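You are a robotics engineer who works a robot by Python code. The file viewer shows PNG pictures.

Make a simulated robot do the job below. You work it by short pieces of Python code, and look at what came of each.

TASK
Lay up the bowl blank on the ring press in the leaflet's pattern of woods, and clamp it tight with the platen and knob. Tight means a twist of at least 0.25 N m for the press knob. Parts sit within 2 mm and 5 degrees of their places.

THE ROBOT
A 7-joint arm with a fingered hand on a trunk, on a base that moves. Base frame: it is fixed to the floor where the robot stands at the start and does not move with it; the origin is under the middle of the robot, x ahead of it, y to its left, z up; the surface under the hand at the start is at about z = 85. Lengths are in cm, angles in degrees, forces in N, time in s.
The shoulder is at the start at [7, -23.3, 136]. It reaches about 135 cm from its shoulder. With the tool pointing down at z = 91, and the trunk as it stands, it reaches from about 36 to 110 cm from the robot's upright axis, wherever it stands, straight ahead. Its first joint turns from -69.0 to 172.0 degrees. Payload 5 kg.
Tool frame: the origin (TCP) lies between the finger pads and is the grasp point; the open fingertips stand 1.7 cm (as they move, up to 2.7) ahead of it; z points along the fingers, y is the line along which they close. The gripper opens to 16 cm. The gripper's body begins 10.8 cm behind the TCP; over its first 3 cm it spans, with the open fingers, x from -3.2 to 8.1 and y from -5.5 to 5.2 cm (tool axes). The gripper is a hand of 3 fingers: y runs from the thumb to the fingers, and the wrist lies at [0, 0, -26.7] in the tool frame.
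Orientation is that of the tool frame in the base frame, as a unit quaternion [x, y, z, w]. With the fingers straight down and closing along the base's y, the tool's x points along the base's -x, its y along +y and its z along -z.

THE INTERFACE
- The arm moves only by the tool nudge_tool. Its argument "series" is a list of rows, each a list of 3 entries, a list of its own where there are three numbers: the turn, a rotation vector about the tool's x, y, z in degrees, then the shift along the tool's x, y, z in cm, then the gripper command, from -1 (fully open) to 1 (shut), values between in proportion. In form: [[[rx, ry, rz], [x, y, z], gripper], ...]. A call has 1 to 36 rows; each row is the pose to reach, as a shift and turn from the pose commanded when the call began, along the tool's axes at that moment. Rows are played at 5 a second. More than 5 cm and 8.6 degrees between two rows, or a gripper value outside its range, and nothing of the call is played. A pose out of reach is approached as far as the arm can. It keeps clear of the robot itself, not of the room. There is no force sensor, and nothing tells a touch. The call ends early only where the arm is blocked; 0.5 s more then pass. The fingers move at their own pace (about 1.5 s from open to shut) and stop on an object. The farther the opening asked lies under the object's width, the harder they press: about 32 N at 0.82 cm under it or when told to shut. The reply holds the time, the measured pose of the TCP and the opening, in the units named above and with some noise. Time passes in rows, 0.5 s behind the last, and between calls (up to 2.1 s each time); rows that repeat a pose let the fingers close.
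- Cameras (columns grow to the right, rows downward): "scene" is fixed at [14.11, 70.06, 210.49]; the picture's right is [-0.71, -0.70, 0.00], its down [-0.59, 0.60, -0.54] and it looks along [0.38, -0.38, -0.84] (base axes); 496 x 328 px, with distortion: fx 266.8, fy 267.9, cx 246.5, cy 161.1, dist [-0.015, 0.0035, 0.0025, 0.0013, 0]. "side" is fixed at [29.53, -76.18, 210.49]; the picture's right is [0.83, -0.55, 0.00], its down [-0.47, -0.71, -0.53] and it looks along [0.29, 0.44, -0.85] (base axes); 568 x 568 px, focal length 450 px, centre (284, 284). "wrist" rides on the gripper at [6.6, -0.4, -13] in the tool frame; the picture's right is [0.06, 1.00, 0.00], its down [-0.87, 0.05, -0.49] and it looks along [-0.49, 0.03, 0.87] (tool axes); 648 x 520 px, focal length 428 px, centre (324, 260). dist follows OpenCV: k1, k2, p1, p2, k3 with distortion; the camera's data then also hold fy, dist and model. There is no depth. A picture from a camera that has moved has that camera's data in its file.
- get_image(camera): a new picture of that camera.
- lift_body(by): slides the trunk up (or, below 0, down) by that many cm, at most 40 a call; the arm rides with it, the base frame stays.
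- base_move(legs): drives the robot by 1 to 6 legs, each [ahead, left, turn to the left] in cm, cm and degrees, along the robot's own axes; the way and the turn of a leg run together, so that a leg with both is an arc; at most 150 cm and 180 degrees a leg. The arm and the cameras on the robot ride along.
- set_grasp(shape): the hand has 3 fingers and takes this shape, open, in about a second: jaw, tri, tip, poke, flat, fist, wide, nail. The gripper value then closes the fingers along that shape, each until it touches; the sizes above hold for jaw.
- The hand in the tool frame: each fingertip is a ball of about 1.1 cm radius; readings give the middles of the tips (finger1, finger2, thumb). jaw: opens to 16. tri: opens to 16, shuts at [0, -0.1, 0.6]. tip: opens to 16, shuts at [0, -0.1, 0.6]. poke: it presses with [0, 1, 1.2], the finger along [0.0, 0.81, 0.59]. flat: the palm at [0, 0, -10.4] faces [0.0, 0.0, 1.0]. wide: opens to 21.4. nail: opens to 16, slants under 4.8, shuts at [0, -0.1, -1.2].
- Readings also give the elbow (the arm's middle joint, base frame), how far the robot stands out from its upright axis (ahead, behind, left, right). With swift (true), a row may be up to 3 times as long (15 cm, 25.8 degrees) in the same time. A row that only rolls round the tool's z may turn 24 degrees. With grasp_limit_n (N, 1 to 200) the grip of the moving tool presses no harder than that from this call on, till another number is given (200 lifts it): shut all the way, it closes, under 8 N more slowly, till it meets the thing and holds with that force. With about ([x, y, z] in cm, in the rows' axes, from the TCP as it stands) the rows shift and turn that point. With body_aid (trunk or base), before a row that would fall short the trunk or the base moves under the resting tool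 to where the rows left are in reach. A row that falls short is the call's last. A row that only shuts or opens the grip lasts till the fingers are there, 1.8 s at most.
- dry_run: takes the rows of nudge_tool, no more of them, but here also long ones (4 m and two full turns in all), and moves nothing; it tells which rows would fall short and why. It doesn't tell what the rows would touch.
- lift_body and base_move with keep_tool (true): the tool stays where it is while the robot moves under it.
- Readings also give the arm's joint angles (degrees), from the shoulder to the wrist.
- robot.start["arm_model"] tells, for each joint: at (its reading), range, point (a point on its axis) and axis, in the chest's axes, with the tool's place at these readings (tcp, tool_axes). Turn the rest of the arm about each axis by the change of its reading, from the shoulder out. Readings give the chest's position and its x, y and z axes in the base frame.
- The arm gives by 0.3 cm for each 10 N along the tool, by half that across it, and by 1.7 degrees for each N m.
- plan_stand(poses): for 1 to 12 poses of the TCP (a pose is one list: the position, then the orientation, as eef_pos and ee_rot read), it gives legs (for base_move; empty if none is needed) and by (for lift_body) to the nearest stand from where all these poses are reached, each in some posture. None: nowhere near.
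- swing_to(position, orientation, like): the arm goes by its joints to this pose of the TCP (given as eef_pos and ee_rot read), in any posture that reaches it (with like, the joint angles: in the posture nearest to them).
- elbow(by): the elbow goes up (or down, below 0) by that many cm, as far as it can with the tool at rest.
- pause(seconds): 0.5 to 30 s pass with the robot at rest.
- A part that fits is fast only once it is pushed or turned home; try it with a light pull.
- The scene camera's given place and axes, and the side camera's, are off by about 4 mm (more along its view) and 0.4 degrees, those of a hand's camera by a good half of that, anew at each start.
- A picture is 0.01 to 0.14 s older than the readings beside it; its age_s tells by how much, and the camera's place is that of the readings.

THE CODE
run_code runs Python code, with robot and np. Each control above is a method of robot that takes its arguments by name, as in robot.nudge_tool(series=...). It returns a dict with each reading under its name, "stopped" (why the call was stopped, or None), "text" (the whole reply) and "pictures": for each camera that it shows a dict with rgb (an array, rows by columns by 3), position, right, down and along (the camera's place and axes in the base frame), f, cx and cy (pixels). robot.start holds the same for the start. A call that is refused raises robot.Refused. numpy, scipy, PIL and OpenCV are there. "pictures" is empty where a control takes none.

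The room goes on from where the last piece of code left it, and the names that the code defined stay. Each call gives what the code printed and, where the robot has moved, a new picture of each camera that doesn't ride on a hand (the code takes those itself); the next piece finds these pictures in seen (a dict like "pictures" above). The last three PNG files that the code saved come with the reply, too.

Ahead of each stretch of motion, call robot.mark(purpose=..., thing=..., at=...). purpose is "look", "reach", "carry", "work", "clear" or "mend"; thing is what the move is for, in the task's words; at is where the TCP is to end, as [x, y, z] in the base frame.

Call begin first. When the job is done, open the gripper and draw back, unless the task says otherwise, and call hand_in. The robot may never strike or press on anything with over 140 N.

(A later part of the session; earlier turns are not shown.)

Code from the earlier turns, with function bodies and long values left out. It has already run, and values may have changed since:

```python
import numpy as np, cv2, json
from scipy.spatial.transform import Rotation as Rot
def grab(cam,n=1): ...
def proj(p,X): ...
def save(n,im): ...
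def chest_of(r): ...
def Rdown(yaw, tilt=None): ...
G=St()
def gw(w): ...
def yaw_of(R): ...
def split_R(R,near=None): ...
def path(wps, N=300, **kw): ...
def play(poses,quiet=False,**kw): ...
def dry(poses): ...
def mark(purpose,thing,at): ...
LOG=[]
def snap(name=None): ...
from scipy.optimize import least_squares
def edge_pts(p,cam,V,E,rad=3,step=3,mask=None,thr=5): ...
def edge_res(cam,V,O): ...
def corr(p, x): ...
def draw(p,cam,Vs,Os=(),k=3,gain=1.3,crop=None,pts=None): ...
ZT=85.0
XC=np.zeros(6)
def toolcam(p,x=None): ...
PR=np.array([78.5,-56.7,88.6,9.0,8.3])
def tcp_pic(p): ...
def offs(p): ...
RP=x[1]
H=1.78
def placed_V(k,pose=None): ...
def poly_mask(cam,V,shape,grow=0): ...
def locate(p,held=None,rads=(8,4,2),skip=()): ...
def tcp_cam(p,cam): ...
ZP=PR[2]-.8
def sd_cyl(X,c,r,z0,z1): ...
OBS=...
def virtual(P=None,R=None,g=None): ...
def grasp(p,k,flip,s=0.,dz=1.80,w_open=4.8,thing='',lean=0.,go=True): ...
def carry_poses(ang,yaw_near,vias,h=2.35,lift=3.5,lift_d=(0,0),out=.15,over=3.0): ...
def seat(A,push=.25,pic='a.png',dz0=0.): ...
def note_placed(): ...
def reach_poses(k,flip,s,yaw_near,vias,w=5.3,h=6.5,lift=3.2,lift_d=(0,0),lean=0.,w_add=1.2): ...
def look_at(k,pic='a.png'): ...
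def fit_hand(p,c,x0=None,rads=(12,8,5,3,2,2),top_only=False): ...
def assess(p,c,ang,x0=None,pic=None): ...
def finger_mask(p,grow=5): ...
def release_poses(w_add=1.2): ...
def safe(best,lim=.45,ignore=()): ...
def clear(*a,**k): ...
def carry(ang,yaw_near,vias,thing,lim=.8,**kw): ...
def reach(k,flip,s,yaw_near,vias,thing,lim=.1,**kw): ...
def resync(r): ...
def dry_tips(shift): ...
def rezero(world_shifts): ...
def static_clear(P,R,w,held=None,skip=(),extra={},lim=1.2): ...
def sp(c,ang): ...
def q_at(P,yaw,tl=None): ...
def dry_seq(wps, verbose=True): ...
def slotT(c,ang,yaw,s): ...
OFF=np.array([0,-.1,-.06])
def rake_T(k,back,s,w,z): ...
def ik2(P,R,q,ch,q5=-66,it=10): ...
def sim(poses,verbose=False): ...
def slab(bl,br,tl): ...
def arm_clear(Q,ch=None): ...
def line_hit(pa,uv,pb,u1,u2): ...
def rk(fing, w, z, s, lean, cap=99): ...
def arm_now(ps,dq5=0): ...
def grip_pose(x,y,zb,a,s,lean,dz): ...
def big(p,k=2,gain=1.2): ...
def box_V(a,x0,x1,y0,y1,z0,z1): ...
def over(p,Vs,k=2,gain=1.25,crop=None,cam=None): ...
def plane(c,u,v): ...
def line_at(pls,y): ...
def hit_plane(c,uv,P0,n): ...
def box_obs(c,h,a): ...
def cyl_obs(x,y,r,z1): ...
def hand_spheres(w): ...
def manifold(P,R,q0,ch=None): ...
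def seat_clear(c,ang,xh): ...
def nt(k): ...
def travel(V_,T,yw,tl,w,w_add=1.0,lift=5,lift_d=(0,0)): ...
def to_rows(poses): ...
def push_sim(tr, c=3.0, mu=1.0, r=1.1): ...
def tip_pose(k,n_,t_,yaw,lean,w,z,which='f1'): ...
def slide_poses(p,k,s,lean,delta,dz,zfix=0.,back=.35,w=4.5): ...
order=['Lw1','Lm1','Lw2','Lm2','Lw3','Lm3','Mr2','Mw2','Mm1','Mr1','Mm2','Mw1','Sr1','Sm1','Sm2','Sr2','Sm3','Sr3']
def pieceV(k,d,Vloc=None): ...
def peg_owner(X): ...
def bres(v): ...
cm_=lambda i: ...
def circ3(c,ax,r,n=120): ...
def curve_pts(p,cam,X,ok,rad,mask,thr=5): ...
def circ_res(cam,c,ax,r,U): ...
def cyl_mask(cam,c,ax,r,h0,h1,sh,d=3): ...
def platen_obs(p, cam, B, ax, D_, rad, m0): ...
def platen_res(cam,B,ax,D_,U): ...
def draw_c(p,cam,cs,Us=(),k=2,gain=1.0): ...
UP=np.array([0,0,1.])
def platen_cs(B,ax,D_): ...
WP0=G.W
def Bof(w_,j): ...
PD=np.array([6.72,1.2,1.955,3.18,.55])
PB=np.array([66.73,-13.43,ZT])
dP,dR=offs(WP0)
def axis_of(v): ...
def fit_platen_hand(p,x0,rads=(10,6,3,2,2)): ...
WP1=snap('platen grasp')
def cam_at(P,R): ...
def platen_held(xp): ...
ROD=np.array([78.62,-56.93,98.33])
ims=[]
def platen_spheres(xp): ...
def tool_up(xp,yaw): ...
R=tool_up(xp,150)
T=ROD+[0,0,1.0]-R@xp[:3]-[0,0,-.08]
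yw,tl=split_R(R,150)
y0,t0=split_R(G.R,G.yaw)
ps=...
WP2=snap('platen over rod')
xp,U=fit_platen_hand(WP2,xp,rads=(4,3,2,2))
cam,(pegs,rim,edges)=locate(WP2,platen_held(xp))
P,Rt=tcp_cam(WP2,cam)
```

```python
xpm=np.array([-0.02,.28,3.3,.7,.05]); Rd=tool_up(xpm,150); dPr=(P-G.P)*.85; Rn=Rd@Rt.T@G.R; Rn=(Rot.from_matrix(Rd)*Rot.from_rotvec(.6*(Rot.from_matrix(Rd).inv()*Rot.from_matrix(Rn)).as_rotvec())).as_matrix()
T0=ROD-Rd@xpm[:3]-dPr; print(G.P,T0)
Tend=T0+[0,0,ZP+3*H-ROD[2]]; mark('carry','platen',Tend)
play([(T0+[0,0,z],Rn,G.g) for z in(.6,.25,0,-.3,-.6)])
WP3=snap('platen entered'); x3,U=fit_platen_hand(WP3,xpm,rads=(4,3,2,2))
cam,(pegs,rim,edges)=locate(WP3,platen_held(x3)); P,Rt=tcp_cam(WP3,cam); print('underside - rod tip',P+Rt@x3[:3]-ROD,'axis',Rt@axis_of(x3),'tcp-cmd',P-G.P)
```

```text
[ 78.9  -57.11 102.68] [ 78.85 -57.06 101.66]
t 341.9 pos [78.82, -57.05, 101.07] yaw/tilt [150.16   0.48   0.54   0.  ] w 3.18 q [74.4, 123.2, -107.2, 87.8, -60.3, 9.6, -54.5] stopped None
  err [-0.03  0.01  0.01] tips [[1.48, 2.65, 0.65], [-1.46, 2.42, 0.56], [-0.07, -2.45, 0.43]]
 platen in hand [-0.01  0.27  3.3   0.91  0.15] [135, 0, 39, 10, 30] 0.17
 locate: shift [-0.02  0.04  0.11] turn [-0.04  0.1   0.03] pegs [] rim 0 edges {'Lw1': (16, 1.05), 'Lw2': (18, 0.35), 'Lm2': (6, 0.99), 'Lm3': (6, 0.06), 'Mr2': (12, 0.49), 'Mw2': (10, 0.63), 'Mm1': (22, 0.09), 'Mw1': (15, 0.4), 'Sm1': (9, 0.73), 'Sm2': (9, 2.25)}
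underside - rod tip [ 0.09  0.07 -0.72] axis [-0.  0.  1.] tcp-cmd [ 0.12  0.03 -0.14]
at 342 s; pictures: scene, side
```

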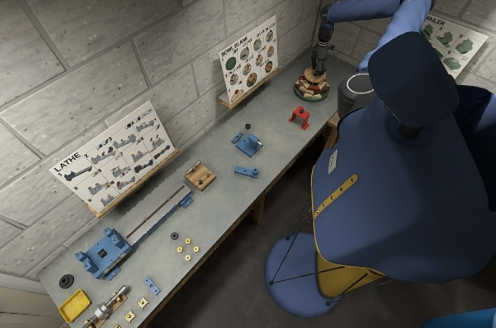

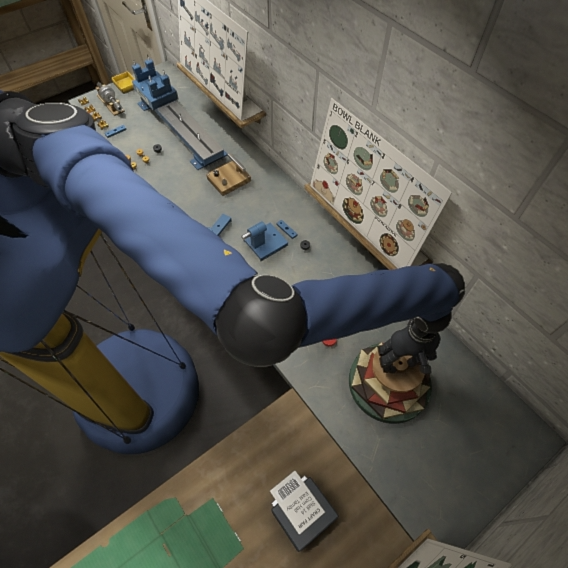

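```python
Te=Tend+[-.03,-.02,.05]; h=G.P[2]-Te[2]
play([(Te+[0,0,z],Rn,G.g) for z in(h-.4,h-1.1,h-1.9,h-2.7,1.0,.5,.1,-.3)]); G.Tseat=Te
WP4=snap('platen seated'); x4,U=fit_platen_hand(WP4,x3,rads=(4,3,2,2))
cam,(pegs,rim,edges)=locate(WP4,platen_held(x4)); P,Rt=tcp_cam(WP4,cam); print('underside - seat',P+Rt@x4[:3]-np.r_[ROD[:2],ZP+3*H],'axis',Rt@axis_of(x4),'tcp-cmd',P-G.P)
G.B=dict(P=P,R=Rt); save('a.png',big(WP4,2,1.3))
```

```text
t 344.0 pos [78.9, -57.09, 96.35] yaw/tilt [150.26   0.32   0.58   0.  ] w 2.94 q [77.3, 120.8, -113.8, 85.2, -56.2, 9.3, -54.6] stopped None
  err [ 0.08 -0.01 -0.04] tips [[1.54, 2.22, 0.57], [-1.48, 2.11, 0.46], [-0.05, -2.13, 0.15]]
 platen in hand [0.1  0.39 3.07 0.56 0.24] [127, 0, 38, 15, 25] 0.18
 locate: shift [ 0.01 -0.04 -0.07] turn [-0.12 -0.08  0.05] pegs [] rim 0 edges {'Lw1': (17, 1.1), 'Lw2': (23, 1.01), 'Lm2': (14, 0.44), 'Lm3': (11, 0.5), 'Mr2': (15, 0.38), 'Mw2': (20, 1.14), 'Mm1': (26, 0.12), 'Mr1': (3, 0.21), 'Mm2': (3, 0.4), 'Mw1': (24, 0.41), 'Sm1': (41, 1.07), 'Sm2': (54, 0.89), 'Sr2': (5, 0.95), 'Sm3': (4, 0.61), 'Sr3': (2, 2.3)}
underside - seat [-0.07 -0.05  0.1 ] axis [0. 0. 1.] tcp-cmd [ 0.15 -0.03  0.09]
at 344 s; pictures: scene, side, a.png
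```

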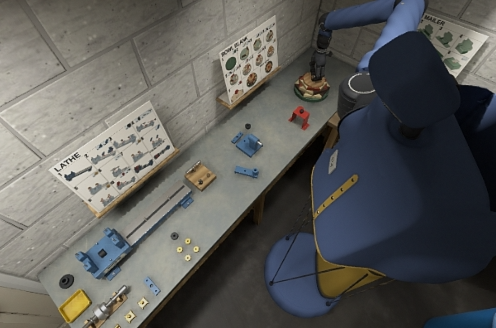

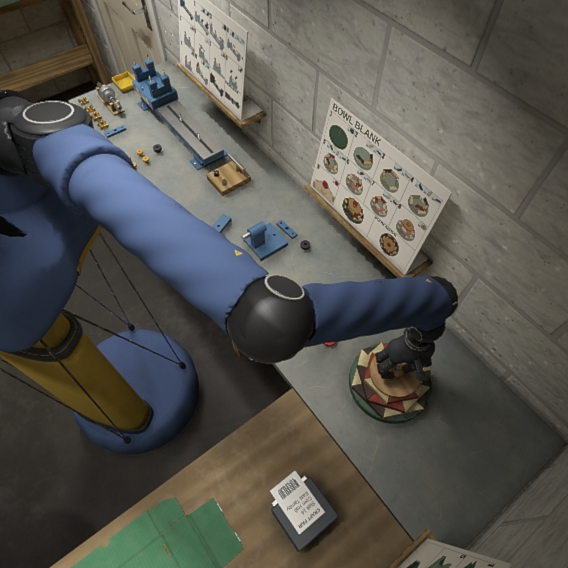

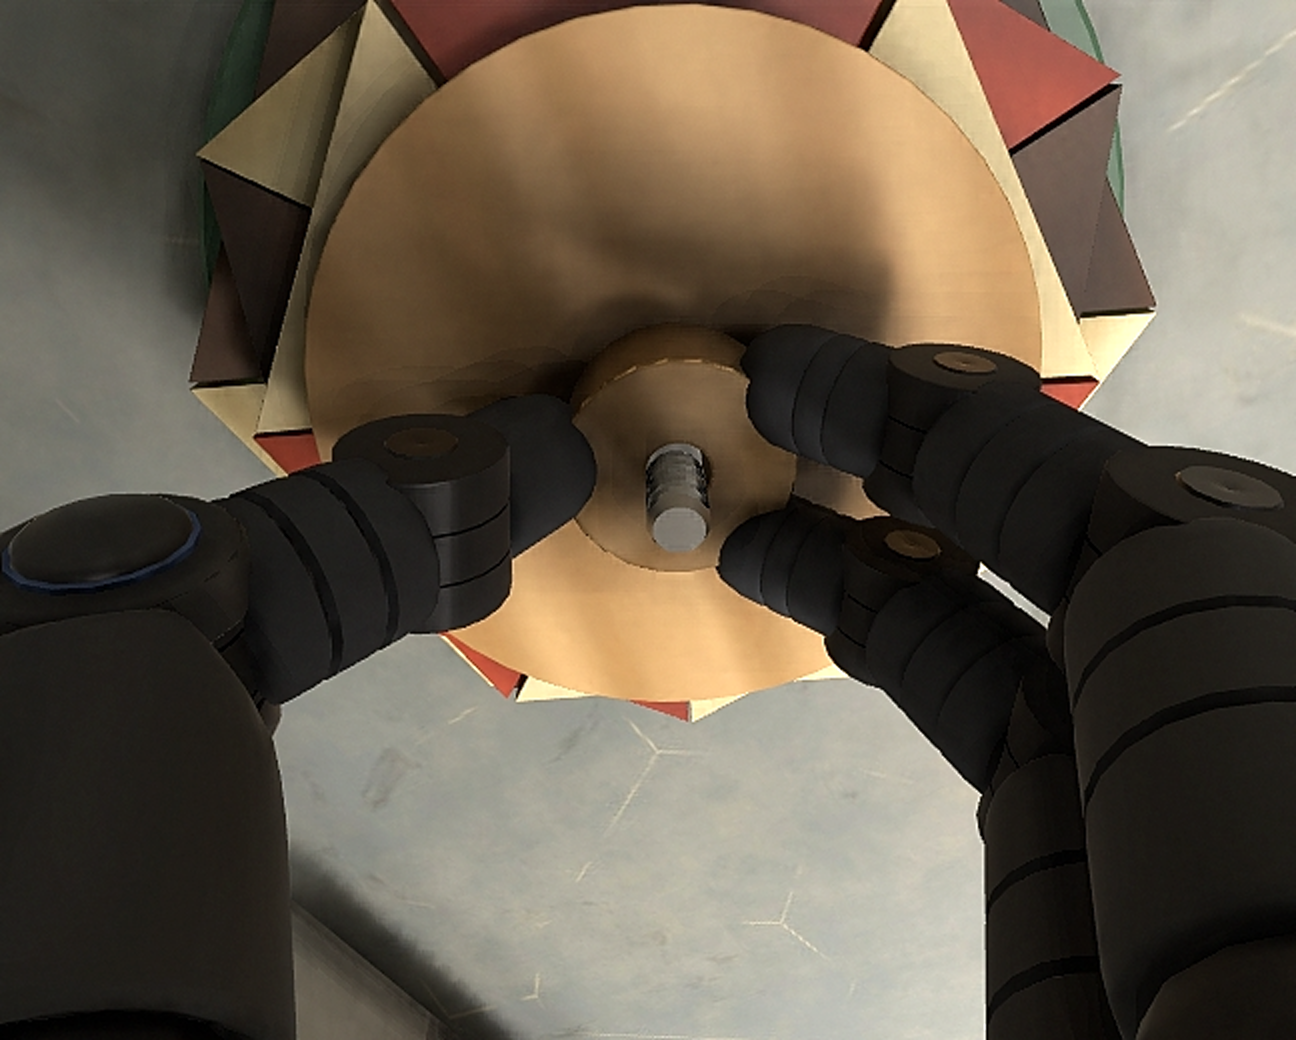

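```python
OBS['platen']=lambda X:np.minimum(sd_cyl(X,ROD[:2],6.75,93.3,94.5),sd_cyl(X,ROD[:2],1.97,93.3,96.5))
KN=np.array([72.04,-36.79,87.32])
rel=[(G.P+[0,0,.2],G.R,gw(3.6)),(G.P+[0,0,.3],G.R,gw(5.3))]
rel=[(G.P+[0,0,.25],G.R,G.g),(G.P+[0,0,.25],G.R,gw(5.3))]
for yw in(170,180,190): print(yw,static_clear(np.r_[KN[:2],87.2]-.2*Rdown(yw)[:,1],Rdown(yw),6,lim=3))
T3=np.r_[KN[:2],93.5]-.2*Rdown(182)[:,1]-OFF
with virtual(*rel[-1]):
    y0,t0=split_R(G.R,G.yaw)
    ps=path([(G.P+[0,0,3.3],y0,t0,G.g,2.5),(np.array([77,-51,100.3]),y0+9,t0,gw(5.6)),(np.array([73.2,-40.5,97.5]),177,None,gw(6.2)),(T3,182,None,gw(6.2))]); clear(ps,lim=3); arm_now(ps)
print([(p[0].round(1).tolist(),round(yaw_of(p[1]))) for p in ps])
```

```text
170 {'guard': (0.91, 25), 'guardfeet': (1.82, 15), 'guardknob': (2.88, 25), 'redknob': (0.74, 15)}
180 {'guard': (1.95, 26), 'guardfeet': (2.4, 15), 'redknob': (0.74, 0)}
190 {'guard': (2.89, 27), 'redknob': (0.74, 0)}
 clearance {'rod': (1.7, 2, 'hand30'), 'guard': (2.2, 8, 'hand19'), 'platen': (0.6, 0, 'hand15'), 'Sm1': (2.13, 0, 'hand0'), 'Sm2': (2.06, 0, 'hand30'), 'Sr2': (2.21, 0, 'hand30'), 'Sm3': (2.87, 0, 'hand15'), 'Sr3': (2.11, 0, 'hand15')}
 as is: end [  79.  122. -117.  112.  -54.   -8.  -66.] arm {}
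[([78.8, -57.1, 97.6], 150), ([78.8, -57.1, 99.9], 150), ([78.0, -54.2, 100.2], 154), ([76.7, -50.1, 100.3], 161), ([75.1, -45.8, 99.5], 168), ([73.6, -41.8, 98.1], 175), ([72.7, -38.7, 96.1], 180), ([72.4, -37.2, 94.3], -179), ([72.2, -36.7, 93.6], -178)]
at 344 s; pictures: none, as the robot has not moved
```

```python
YK=192; T3=np.r_[KN[:2],93.5]-.2*Rdown(YK)[:,1]-OFF
with virtual(*rel[-1]):
    y0,t0=split_R(G.R,G.yaw)
    ps=path([(G.P+[0,0,3.5],y0,t0,G.g,2.5),(np.array([77,-51,100.5]),y0+11,t0,gw(5.6)),(np.array([73.2,-40.5,97.5]),184,None,gw(6.2)),(T3,YK,None,gw(6.2))]); clear(ps,lim=3); assert safe(G.best,.4)
mark('clear','platen',G.Tseat); play(rel,quiet=True); G.thing='press knob'; mark('reach',G.thing,T3); play(ps)
WK0=snap('knob hover'); cw=corr(WK0,XC)
def knob_V(c,ax,ph,D_,z=0.):
    u=np.cross(ax,[0,1,0.]); u/=np.linalg.norm(u); v=np.cross(ax,u); a=np.radians(ph+22.5*np.arange(16)); return c+z*ax+D_*(np.cos(a)[:,None]*u+np.sin(a)[:,None]*v)
KD=np.array([2.18,1.25,.54])
def knob_obs(p,cam,c,ax,D_,rad,m0):
    out=[]
    for j,(r_,z_,n_) in enumerate(((D_[0],0,96),(D_[0],-D_[1],96),(D_[2],0,30))):
        X,D=circ3(c+z_*ax,ax,r_,n_); v=np.array(cam['position'])-X; px=(v*D).sum(1)*D_[1]*428/(v*v).sum(1)
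        out.append(curve_pts(p,cam,X,((px>3)|(px<0),px>3,np.ones(n_,bool))[j],rad,m0))
    return out
def knob_res(cam,c,ax,D_,U): return np.concatenate([circ_res(cam,c+z_*ax,ax,r_,u) for (r_,z_),u in zip(((D_[0],0),(D_[0],-D_[1]),(D_[2],0)),U)])
def knob_cs(c,ax,D_): return [(c+z_*ax,ax,r_) for r_,z_ in((D_[0],0),(D_[0],-D_[1]),(D_[2],0))]
v=np.r_[KN[:2],KD]; v0=v.copy()
for rad in(8,4,3):
    U=knob_obs(WK0,cw,np.r_[v[:2],KN[2]],UP,v[2:],rad,finger_mask(WK0,3))
    s=least_squares(lambda v:np.r_[knob_res(cw,np.r_[v[:2],KN[2]],UP,v[2:],U),(v-v0)*.5],v,loss='soft_l1',f_scale=1); v=s.x
print(v,[len(u) for u in U],np.median(np.abs(s.fun)),offs(WK0))
save('a.png',draw_c(WK0,cw,knob_cs(np.r_[v[:2],KN[2]],UP,v[2:]),U))
```

```text
clearance {'rod': (1.83, 2, 'hand30'), 'guard': (2.96, 9, 'hand15'), 'platen': (0.6, 0, 'hand15'), 'Sm1': (2.1, 0, 'hand0'), 'Sm2': (2.03, 0, 'hand30'), 'Sr2': (2.18, 0, 'hand30'), 'Sm3': (2.85, 0, 'hand15'), 'Sr3': (2.09, 0, 'hand15')}
t 348.2 pos [72.27, -36.63, 93.49] yaw/tilt [192.02   0.27  -0.22   0.  ] w 6.19 q [72.5, 121.1, -114.8, 112.7, -49.3, -6.1, -74.7] stopped None
  err [ 0.03  0.02 -0.07] tips [[1.56, 4.04, 0.6], [-1.5, 4.22, 0.6], [0.06, -4.19, 0.38]]
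[ 72.06 -36.7    2.14   1.72   0.56] [84, 22, 30] 0.2670784862356644 (array([ 0.08,  0.04, -0.11]), array([ 0.28, -0.04, -0.01]))
at 348 s; pictures: scene, side, a.png
```

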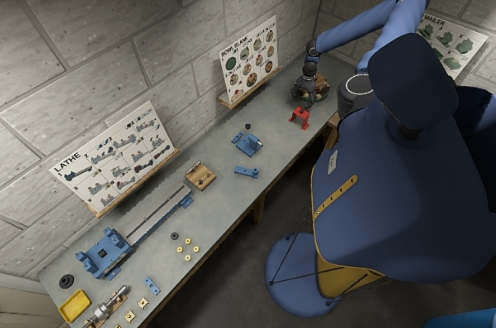

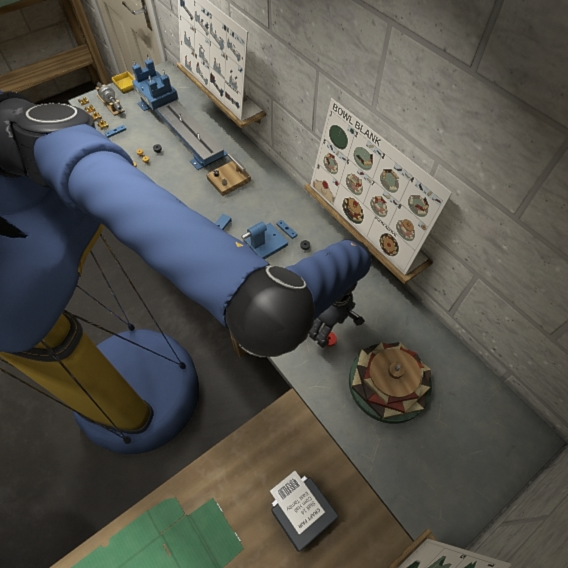

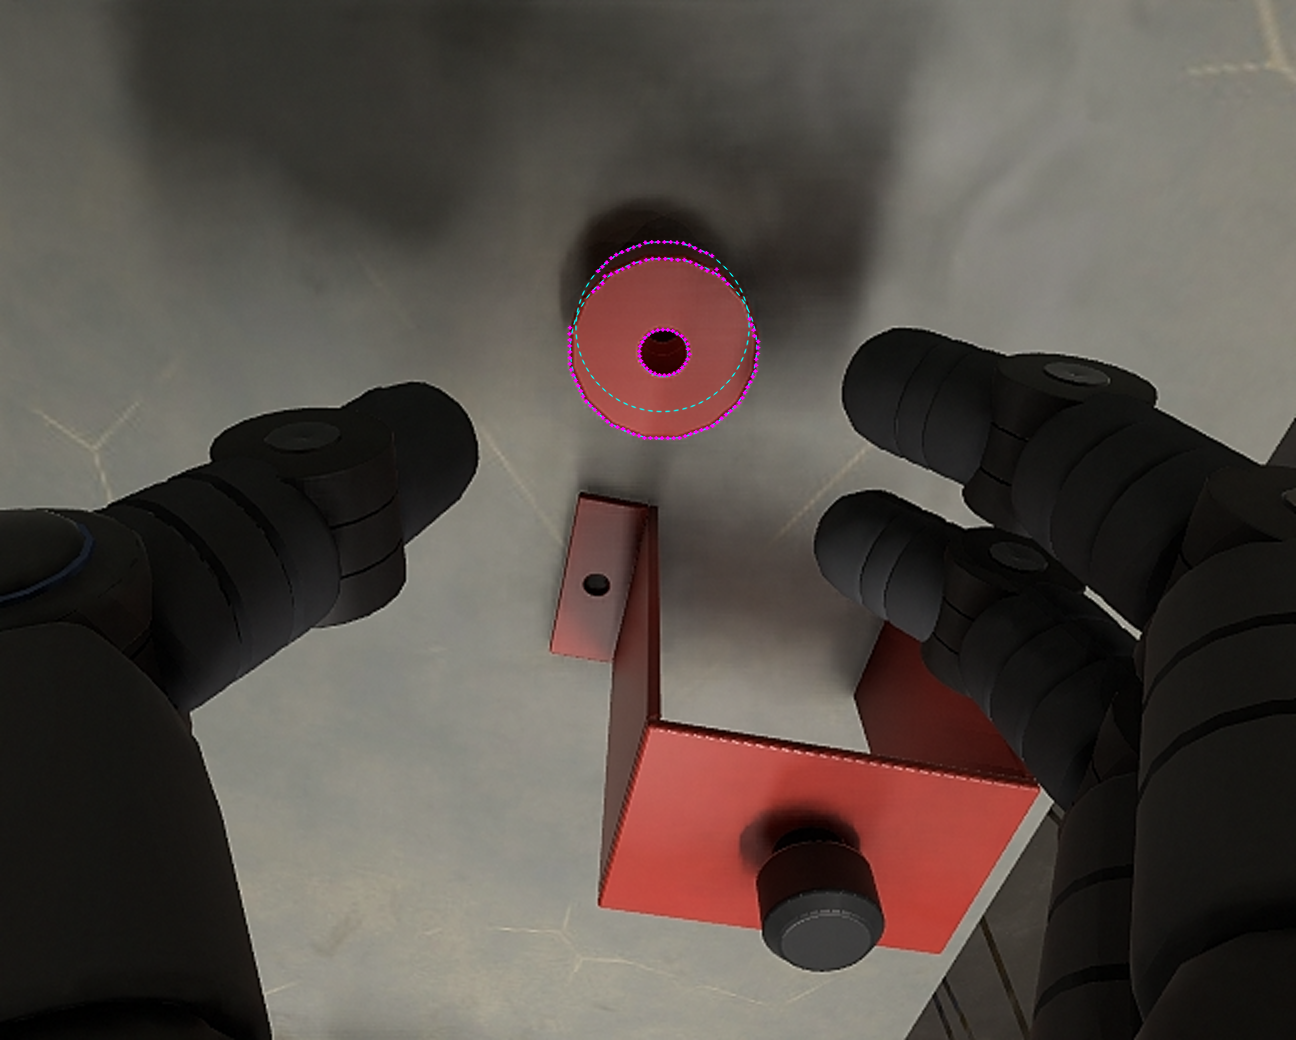

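```python
KD=np.array([2.14,1.4,.55]); KN[:2]=v[:2]
dP,dR=offs(WK0); dP[2]=-.05; R=Rdown(YK); T=np.r_[KN[:2],87.15]-.25*R[:,1]-dP; tl=np.r_[-dR[:2]*.7,0]
OBS['redknob']=cyl_obs(KN[0],KN[1],2.2,87.35)
ps=path([(T+[0,0,2.4],YK,tl,gw(6.0)),(T,YK,tl,gw(5.8),1.5)]); clear(ps); ps.append((ps[-1][0],ps[-1][1],gw(3.0)))
mark('reach','press knob',T); play(ps)
def fit_knob_hand(p,x0,rads=(10,6,3,3),pw=(.3,.3,.3,.15,.15)):
    cam=toolcam(p); m0=finger_mask(p,3); x=np.array(x0,float)
    for rad in rads:
        U=knob_obs(p,cam,x[:3],axis_of(x),KD,rad,m0)
        s=least_squares(lambda x:np.r_[knob_res(cam,x[:3],axis_of(x),KD,U),(x-x0)*pw],x,loss='soft_l1',f_scale=1 if rad<4 else 2); x=s.x
    print(' knob in hand',x,[len(u) for u in U],round(np.median(np.abs(s.fun)),2)); return x,U
WK1=snap('knob grasp'); xk,U=fit_knob_hand(WK1,[0,.25,-.15,0,0])
P,Rt=tcp_pic(WK1); print(P,P+Rt@xk[:3],Rt@axis_of(xk))
save('a.png',np.hstack([draw_c(WK1,toolcam(WK1),knob_cs(xk[:3],axis_of(xk),KD),U,k=4,gain=1.4)[4*150:4*320,4*250:4*420],big(WK1,4,1.8)[4*150:4*320,4*250:4*420]]))
```

```text
clearance {'redknob': (0.67, 4, 'hand15')}
t 351.3 pos [72.07, -36.81, 87.13] yaw/tilt [191.93  -0.18   0.14   0.  ] w 3.45 q [75.6, 116.3, -124.7, 108.3, -42.6, -7.7, -75.3] stopped None
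  err [-0.16 -0.12 -0.07] tips [[1.46, 2.92, 0.63], [-1.53, 2.68, 0.5], [-0.01, -2.72, 0.4]]
 knob in hand [ 0.1   0.39 -0.41  1.67  1.3 ] [55, 30, 30] 0.32
[ 72.26 -36.73  87.2 ] [ 71.9  -36.91  87.61] [-0.03  0.02  1.  ]
at 351 s; pictures: scene, side, a.png
```

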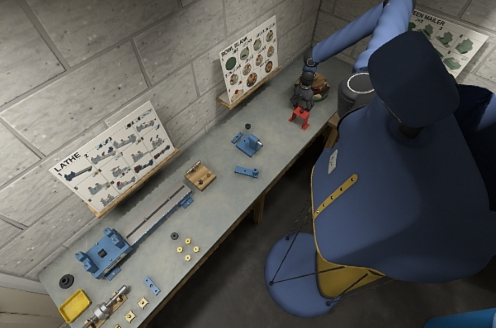

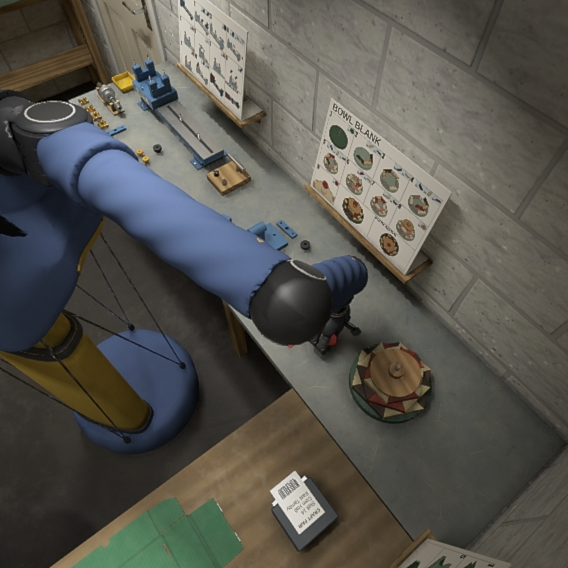

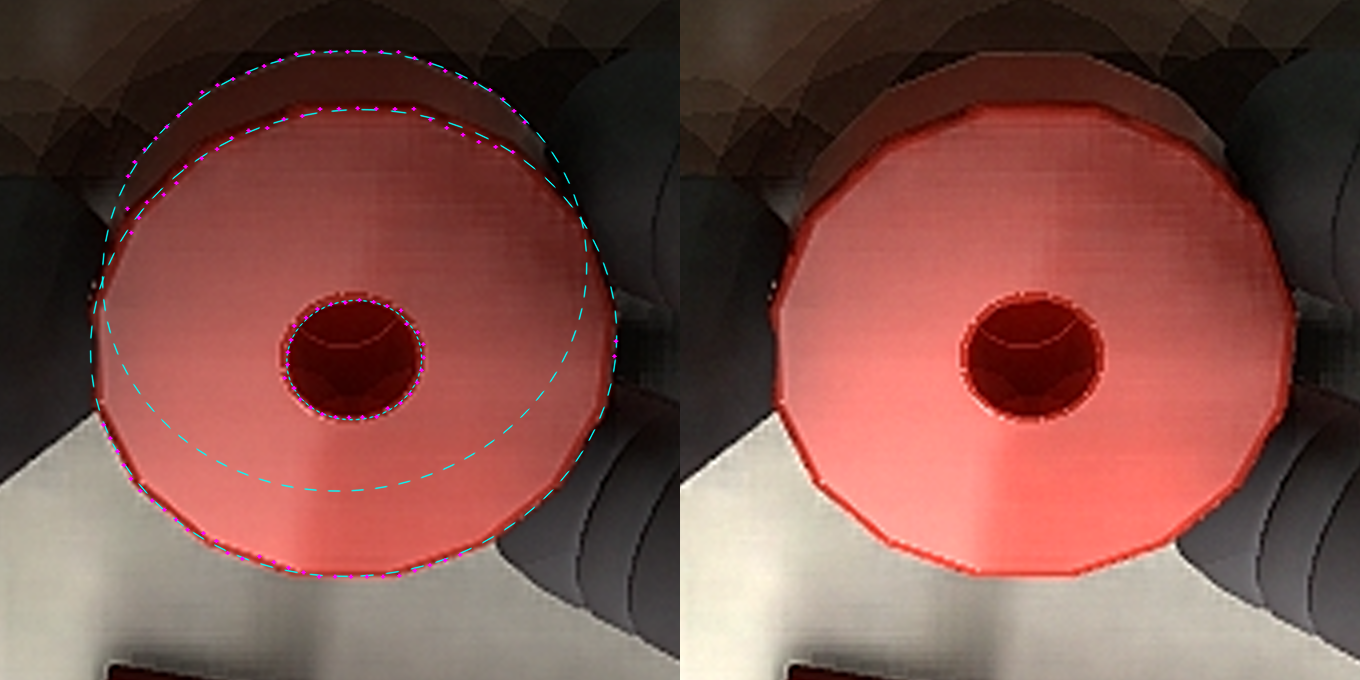

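```python
def kpoly(c,ax,ph,Rc,hh):
    return np.vstack([knob_V(c,ax,ph,Rc,-.06),knob_V(c,ax,ph,Rc,-hh),knob_V(c,ax,ph,Rc-.06,0)])
def kobs(p,cam,c,ax,ph,Rc,hh,rad,m):
    V=kpoly(c,ax,ph,Rc,hh); o=np.array(cam['position']); E=[]
    for i in range(16):
        j=(i+1)%16; mid=(V[i]+V[j])/2; nrm=mid-c; nrm-=ax*(nrm@ax); nrm/=np.linalg.norm(nrm); v_=o-mid; px=(v_@nrm)*hh*428/(v_@v_)
        if px>4: E.append((i+16,j+16))
        elif px<-1: E.append((i,j))
    return edge_pts(p,cam,V,E,rad=rad,step=2,mask=m,thr=4),curve_pts(p,cam,circ3(c,ax,.55,30)[0],np.ones(30,bool),rad,m)
def kres(cam,c,ax,ph,Rc,hh,ro,O): return np.r_[edge_res(cam,kpoly(c,ax,ph,Rc,hh),O[0]),circ_res(cam,c-.04*ax,ax,ro,O[1])]
def best_phase(p,cam,c,ax,Rc,hh,m):
    sc_=[]
    for ph in np.arange(0,22.5,2.5):
        O=kobs(p,cam,c,ax,ph,Rc,hh,3,m)
        s=least_squares(lambda v:np.r_[kres(cam,c+v[:3],ax,ph+v[3],Rc,hh,.55,O),v*[1,1,1,.01]],np.zeros(4),loss='soft_l1',f_scale=.4); sc_.append((s.cost/len(s.fun),(ph+s.x[3])%22.5))
    return min(sc_)
vw=[(WK0,corr(WK0,XC)),(LOG[51],cm_(51)),(LOG[52],cm_(52)),(LOG[61],cm_(61)),(LOG[62],cm_(62)),(LOG[69],cm_(69)),(LOG[57],cm_(57))]
Ms=[finger_mask(p,3) for p,c in vw]
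ph0=best_phase(WK0,vw[0][1],np.r_[KN[:2],87.35],UP,2.2,1.4,Ms[0]); print(ph0)
v=np.r_[72.06,-36.75,87.38,ph0[1],2.2,1.4,.55,np.zeros(3*len(vw))]
for rad in(4,3,2):
    Os=[kobs(p,c,v[:3]+v[7+3*j:10+3*j],UP,v[3],v[4],v[5],rad,Ms[j]) for j,(p,c) in enumerate(vw)]
    s=least_squares(lambda v:np.concatenate([kres(c,v[:3]+v[7+3*j:10+3*j],UP,*v[3:7],Os[j])/2 for j,(p,c) in enumerate(vw)]+[v[7:]/.1]),v,loss='soft_l1',f_scale=.4); v=s.x
print(v[:7],v[7:].reshape(-1,3).round(2).tolist(),[len(o[0]) for o in Os],np.median(np.abs(s.fun))*2); KV=v[:7].copy()
```

```text
(np.float64(0.022921406589149512), np.float64(2.742452169243606))
[ 72.04 -36.79  87.44   3.07   2.18   1.43   0.53] [[0.04, 0.02, 0.03], [-0.0, -0.13, 0.01], [0.02, 0.03, -0.18], [0.01, -0.0, -0.01], [-0.01, 0.02, 0.02], [-0.04, 0.02, 0.03], [-0.02, -0.06, -0.03]] [71, 45, 66, 33, 41, 27, 54] 0.1172784915909315
at 351 s; pictures: none, as the robot has not moved
```

```python
KR,KH,KO,KT=2.185,1.42,.53,2.4
def fit_kh(p,x0,rads=(4,3,2),phase=True,pw=(.3,.3,1.,.3,.3,.0),quiet=False):
    cam=toolcam(p); m=finger_mask(p,3); x=np.array(x0,float)
    if phase: x[5]=best_phase(p,cam,x[:3],axis_of(x),KR,KH,m)[1]
    for rad in rads:
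        O=kobs(p,cam,x[:3],axis_of(x),x[5],KR,KH,rad,m)
        s=least_squares(lambda x:np.r_[kres(cam,x[:3],axis_of(x),x[5],KR,KH,KO,O),(x-x0)*pw],x,loss='soft_l1',f_scale=.4); x=s.x
    if not quiet: print(' knob in hand',x,[len(o) for o in O],round(np.median(np.abs(s.fun)),2))
    return x,O
def draw_k(p,x,O,k=4,gain=1.4):
    cam=toolcam(p); im=big(p,k,gain); f=lambda a:(int(round((a[0]*k-.5)*16)),int(round((a[1]*k-.5)*16))); uv=proj(cam,kpoly(x[:3],axis_of(x),x[5],KR,KH))
    for i in range(16):
        for o in(0,16): cv2.circle(im,f(uv[i+o]),32,(0,255,255),-1,cv2.LINE_AA,4)
    for u in list(O[0][:,2:])+list(O[1]): cv2.circle(im,f(u),16,(255,0,255),-1,cv2.LINE_AA,4)
    return im[k*150:k*320,k*250:k*420]
xk,O=fit_kh(WK1,[.05,.38,-.28,1,0,0]); P,Rt=tcp_pic(WK1); print(P+Rt@xk[:3]); save('a.png',draw_k(WK1,xk,O))
del OBS['redknob']
def knob_spheres(x): return np.array([np.r_[q_,.7] for q_ in circ3(x[:3]-.7*axis_of(x),axis_of(x),1.5,16)[0]]+[np.r_[q_,.5] for q_ in circ3(x[:3]-1.9*axis_of(x),axis_of(x),.7,8)[0]])
for yw in(240,250,260,270):
    R=Rdown(yw); P=ROD+[0,0,2.4]-R@xk[:3]; q=np.array(G.r['joint angles']); ch=chest_of(G.r)
    for it in range(4): q,e=ik2(P,R,q,ch,q5=-50)
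    print(yw,q.round(),round(e,2))
print(G.r['text'])
```

```text
knob in hand [ 0.1   0.39 -0.44  1.33  0.03 14.13] [84, 30] 0.12
[ 71.91 -36.91  87.64]
240 [  64.  121. -107.   89.  -50.   13. -139.] 0.0
250 [  64.  121. -107.   90.  -50.   13. -149.] 0.0
260 [  64.  121. -107.   90.  -50.   13. -159.] 0.0
270 [  64.  121. -107.   90.  -50.   13. -169.] 0.0
time_s: 351.3
eef_pos: [72.07, -36.81, 87.13]
ee_rot: [0.777, -0.63, 0.0, 0.002]
gripper_width: 3.45
shape: jaw
fingertips: [[1.46, 2.92, 0.63], [-1.53, 2.68, 0.5], [-0.01, -2.72, 0.4]]
joint angles: [75.6, 116.3, -124.7, 108.3, -42.6, -7.7, -75.3]
elbow: [46.71, -50.13, 155.11]
joints allow a turn about the tool's z of: [260.0, -100.0]
trunk travel left (down, up): [-90.7, 3.3]
robot x, y, heading: [9.74, 16.72, 40.1]
stands out: [28.0, 28.0, 28.0, 89.6]
chest position: [10.8, 16.15, 151.87]
chest axes: [[0.767, 0.6417, 0.0001], [-0.6417, 0.767, 0.0067], [0.0042, -0.0053, 1.0]]
at 351 s; pictures: a.png
```

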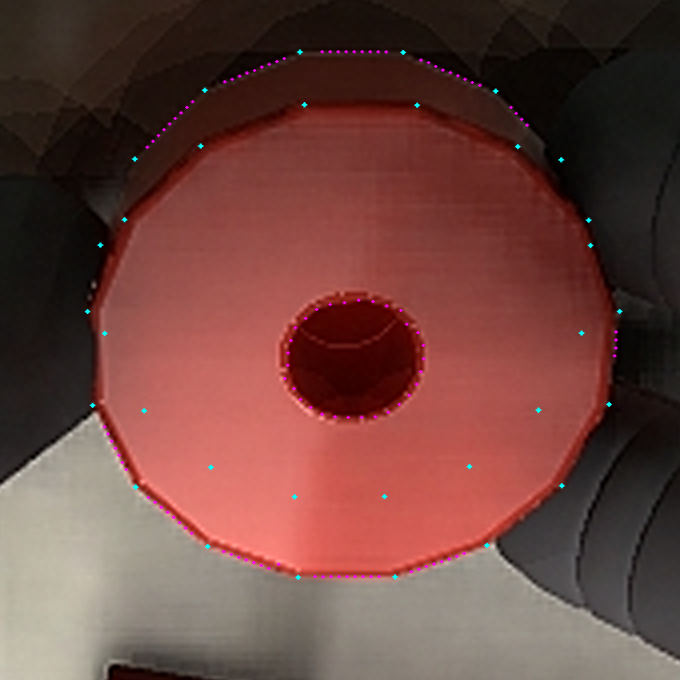

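```python
p=snap('k_pre'); save('a.png',big(p,2)); s=grab('side',2); save('b.png',big(s,2,1.0)); c=grab('scene',2); save('c.png',big(c,2,1.0))
```

```text
at 351 s; pictures: a.png, b.png, c.png
```

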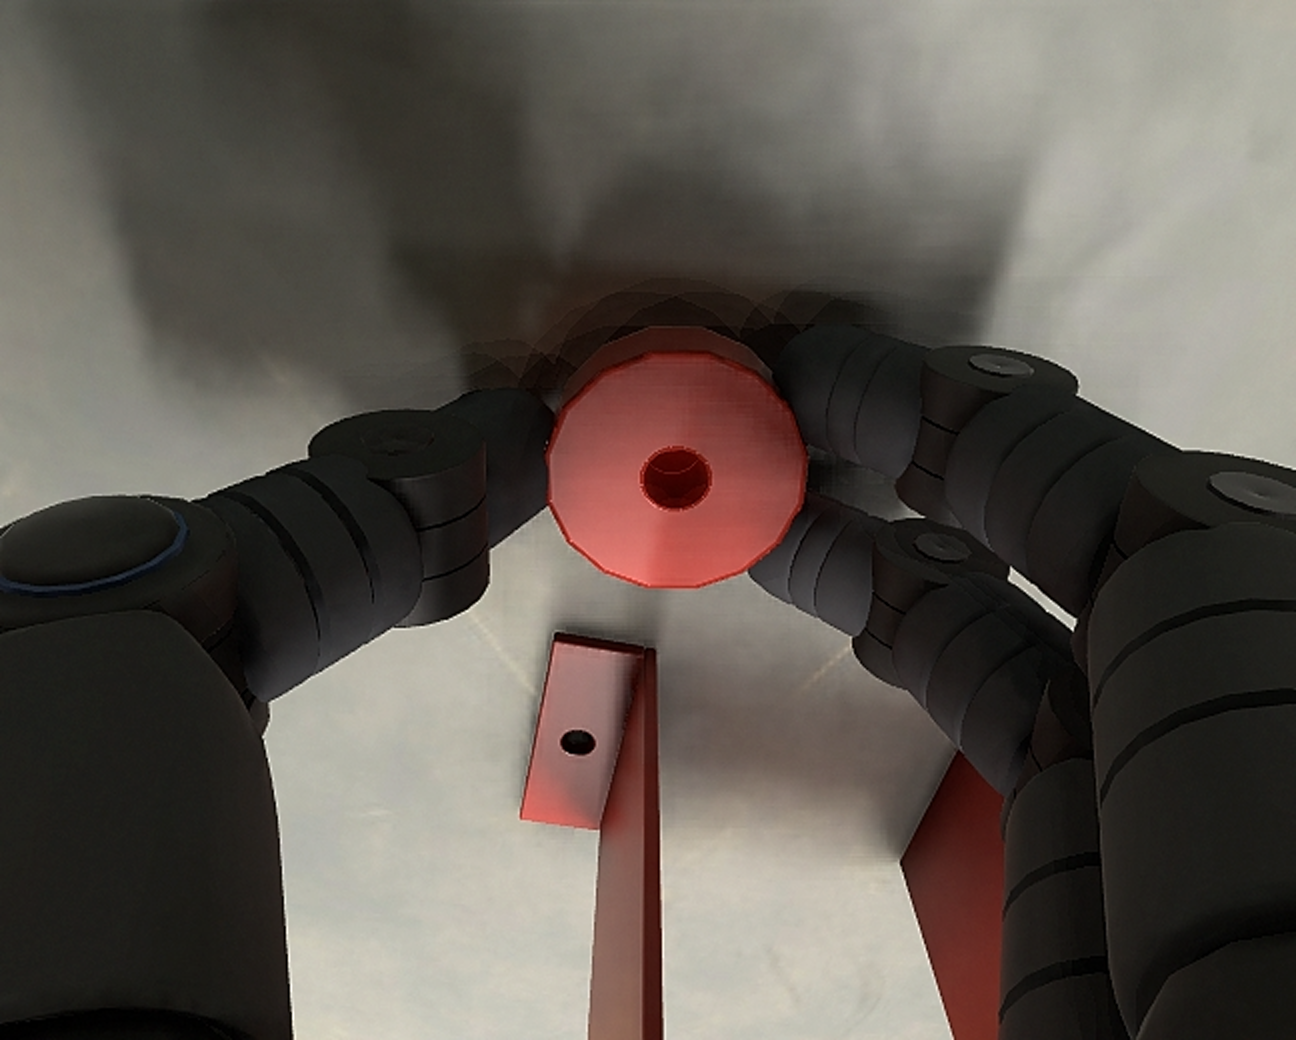

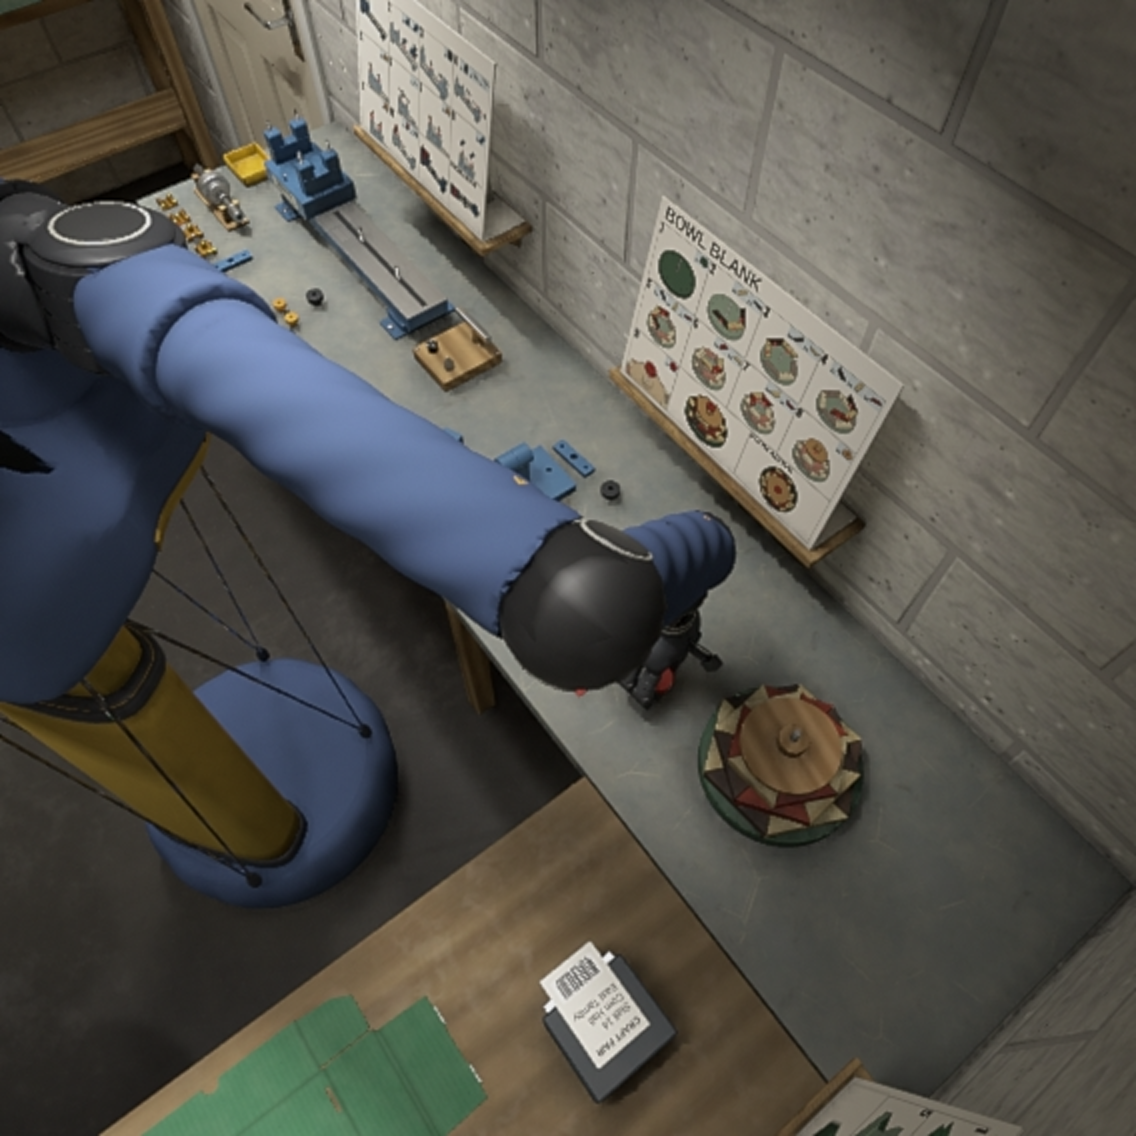

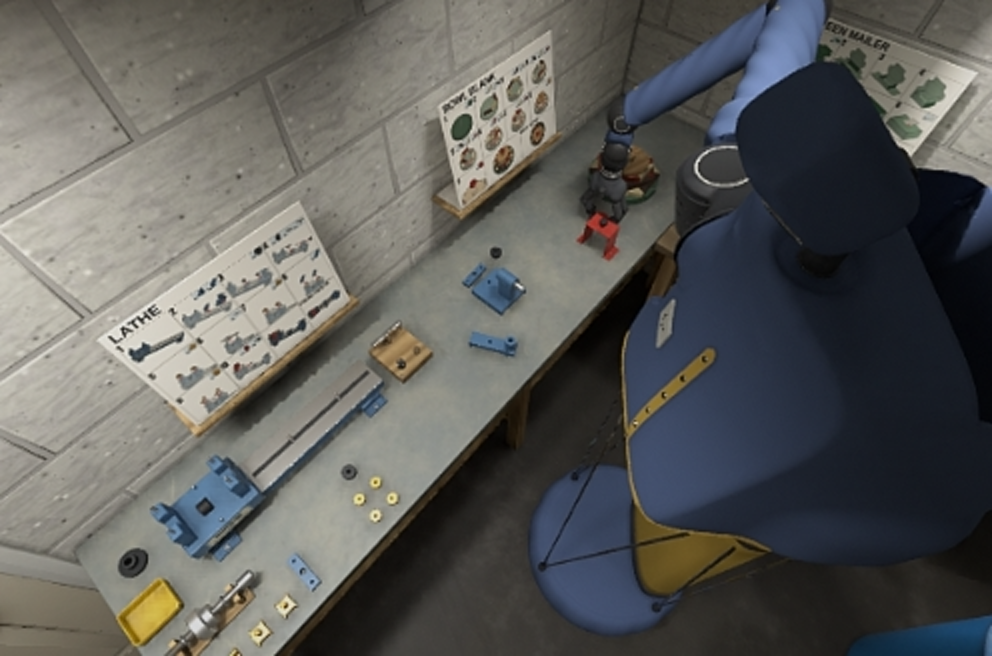

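```python
YK=258.
Rk=tool_up(xk,YK); yk,tk=split_R(Rk,YK); print(yk,tk)
xb=xk[:3]-2.3*axis_of(xk)   # boss underside (tool)
Pk=ROD+[0,0,1.2]-Rk@xb-[.08,0,-.08]; print(Pk)
P0=G.P.copy()
wps=[(P0+[0.05,-0.05,1.5],192,None,G.g,1.2),(P0+[0.6,-1.2,7],196,None,G.g),(np.array([74.5,-43.5,100.2]),216,tk*.5,G.g),(Pk+[-1,3.5,1.2],250,tk,G.g),(Pk,yk,tk,G.g,1.5)]
ps=path(wps); print(len(ps)); clear(ps,knob_spheres(xk),lim=3); sim(ps); dry(ps); print(arm_now(ps))
```

```text
258.0 [-1.3   0.31  0.  ]
[ 78.52 -56.54 101.46]
15
 clearance {'rod': (1.18, 14, 'piece'), 'guard': (2.73, 0, 'hand15'), 'guardfeet': (2.95, 0, 'hand15')}
sim rows 15 min [  79.  124. -128.   89.  -67.  -14. -163.] max [ 100.  127. -105.  110.  -59.    4.  -81.] end [  81.  124. -107.   89.  -66.    4. -163.] err 0.0 elbow [ 40. -53. 155.]
15 every row is in reach
fingertips at the last pose, as now bent (base frame): [[79.3, -59.7, 100.9], [76.4, -58.9, 101.0], [79.0, -53.9, 100.9]]
 as is: end [  55.  121. -104.   91.  -45.   14. -153.] arm {}
19.3
at 351 s; pictures: scene, side
```

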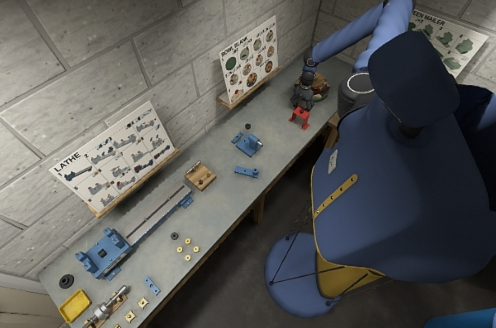

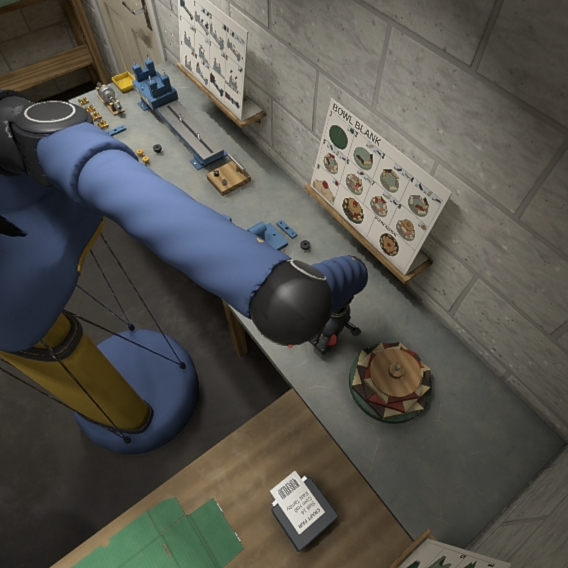

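```python
mark('carry','press knob',Pk); r=play(ps); print(r["joints allow a turn about the tool's z of"])
p=snap('k_hover'); xk2,O=fit_kh(p,xk); print(offs(p)); save('a.png',big(p,2)); save('b.png',draw_k(p,xk2,O))
```

```text
t 354.7 pos [78.51, -56.66, 101.25] yaw/tilt [257.83  -1.     0.34   0.  ] w 3.45 q [57.5, 121.7, -104.5, 91.6, -47.2, 13.9, -154.4] stopped None
  err [-0.01 -0.12 -0.21] tips [[1.46, 2.92, 0.63], [-1.53, 2.68, 0.5], [-0.01, -2.72, 0.4]]
[340.0, -60.0]
 knob in hand [ 0.1   0.38 -0.43  0.27 -0.01 13.52] [82, 30] 0.21
(array([ 0.1 , -0.07, -0.09]), array([ 0.17,  0.09, -0.11]))
at 355 s; pictures: scene, side, a.png, b.png
```

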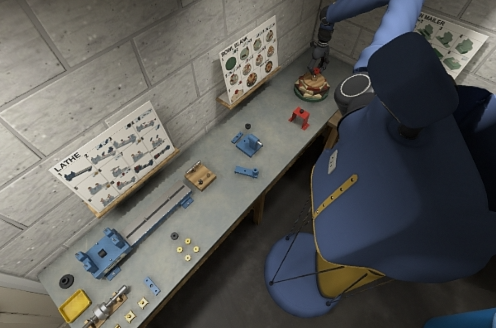

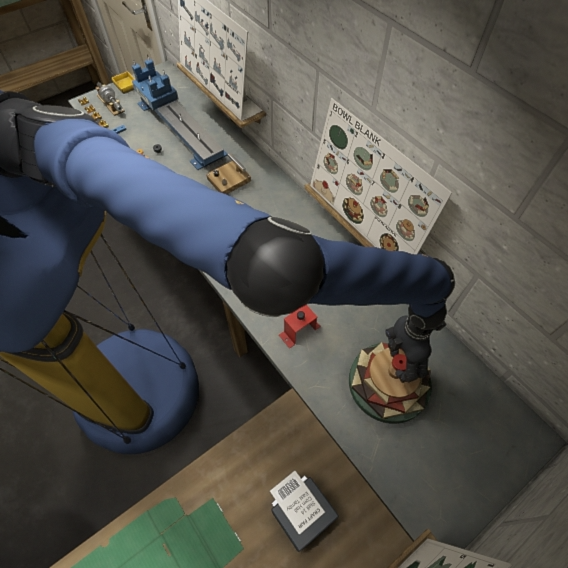

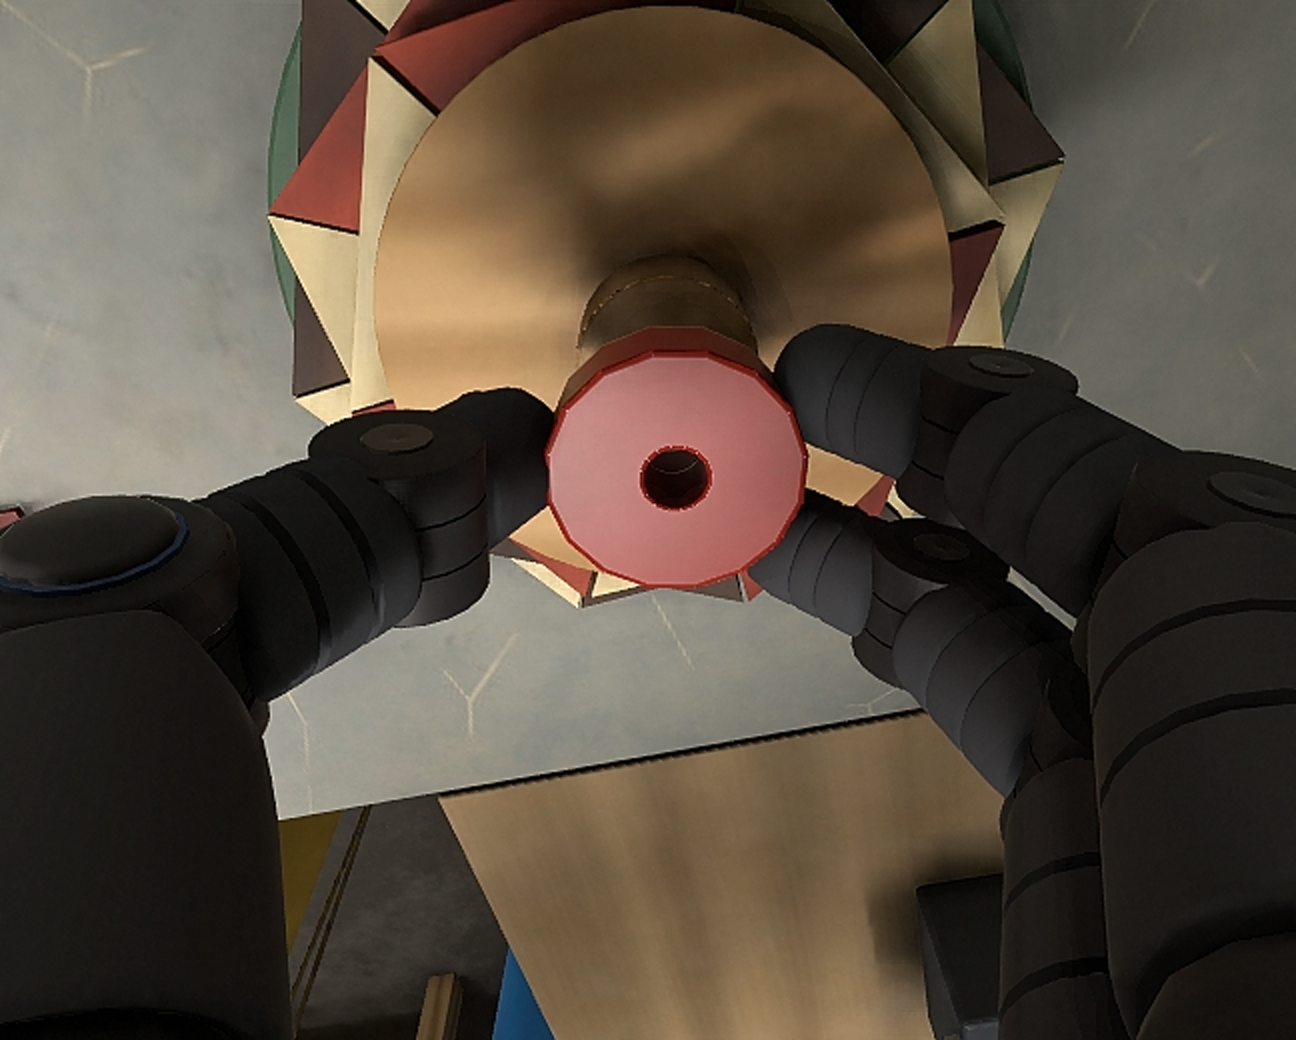

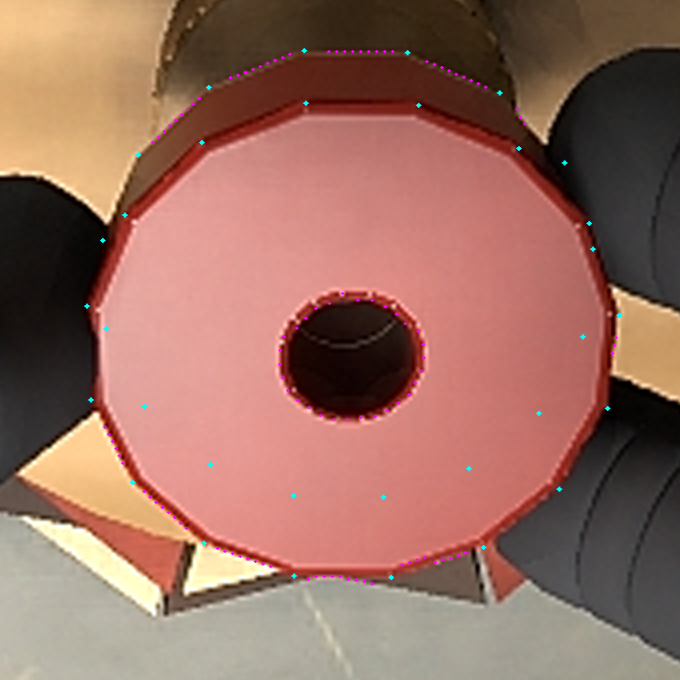

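```python
xk=np.array([.07,.385,-.37,.2,0,13.6])
Pt,Rt=tcp_pic(p)
held=np.vstack([kpoly(xk[:3],axis_of(xk),xk[5],KR+.15,KH+.2)])
```

```text
at 355 s; pictures: none, as the robot has not moved
```

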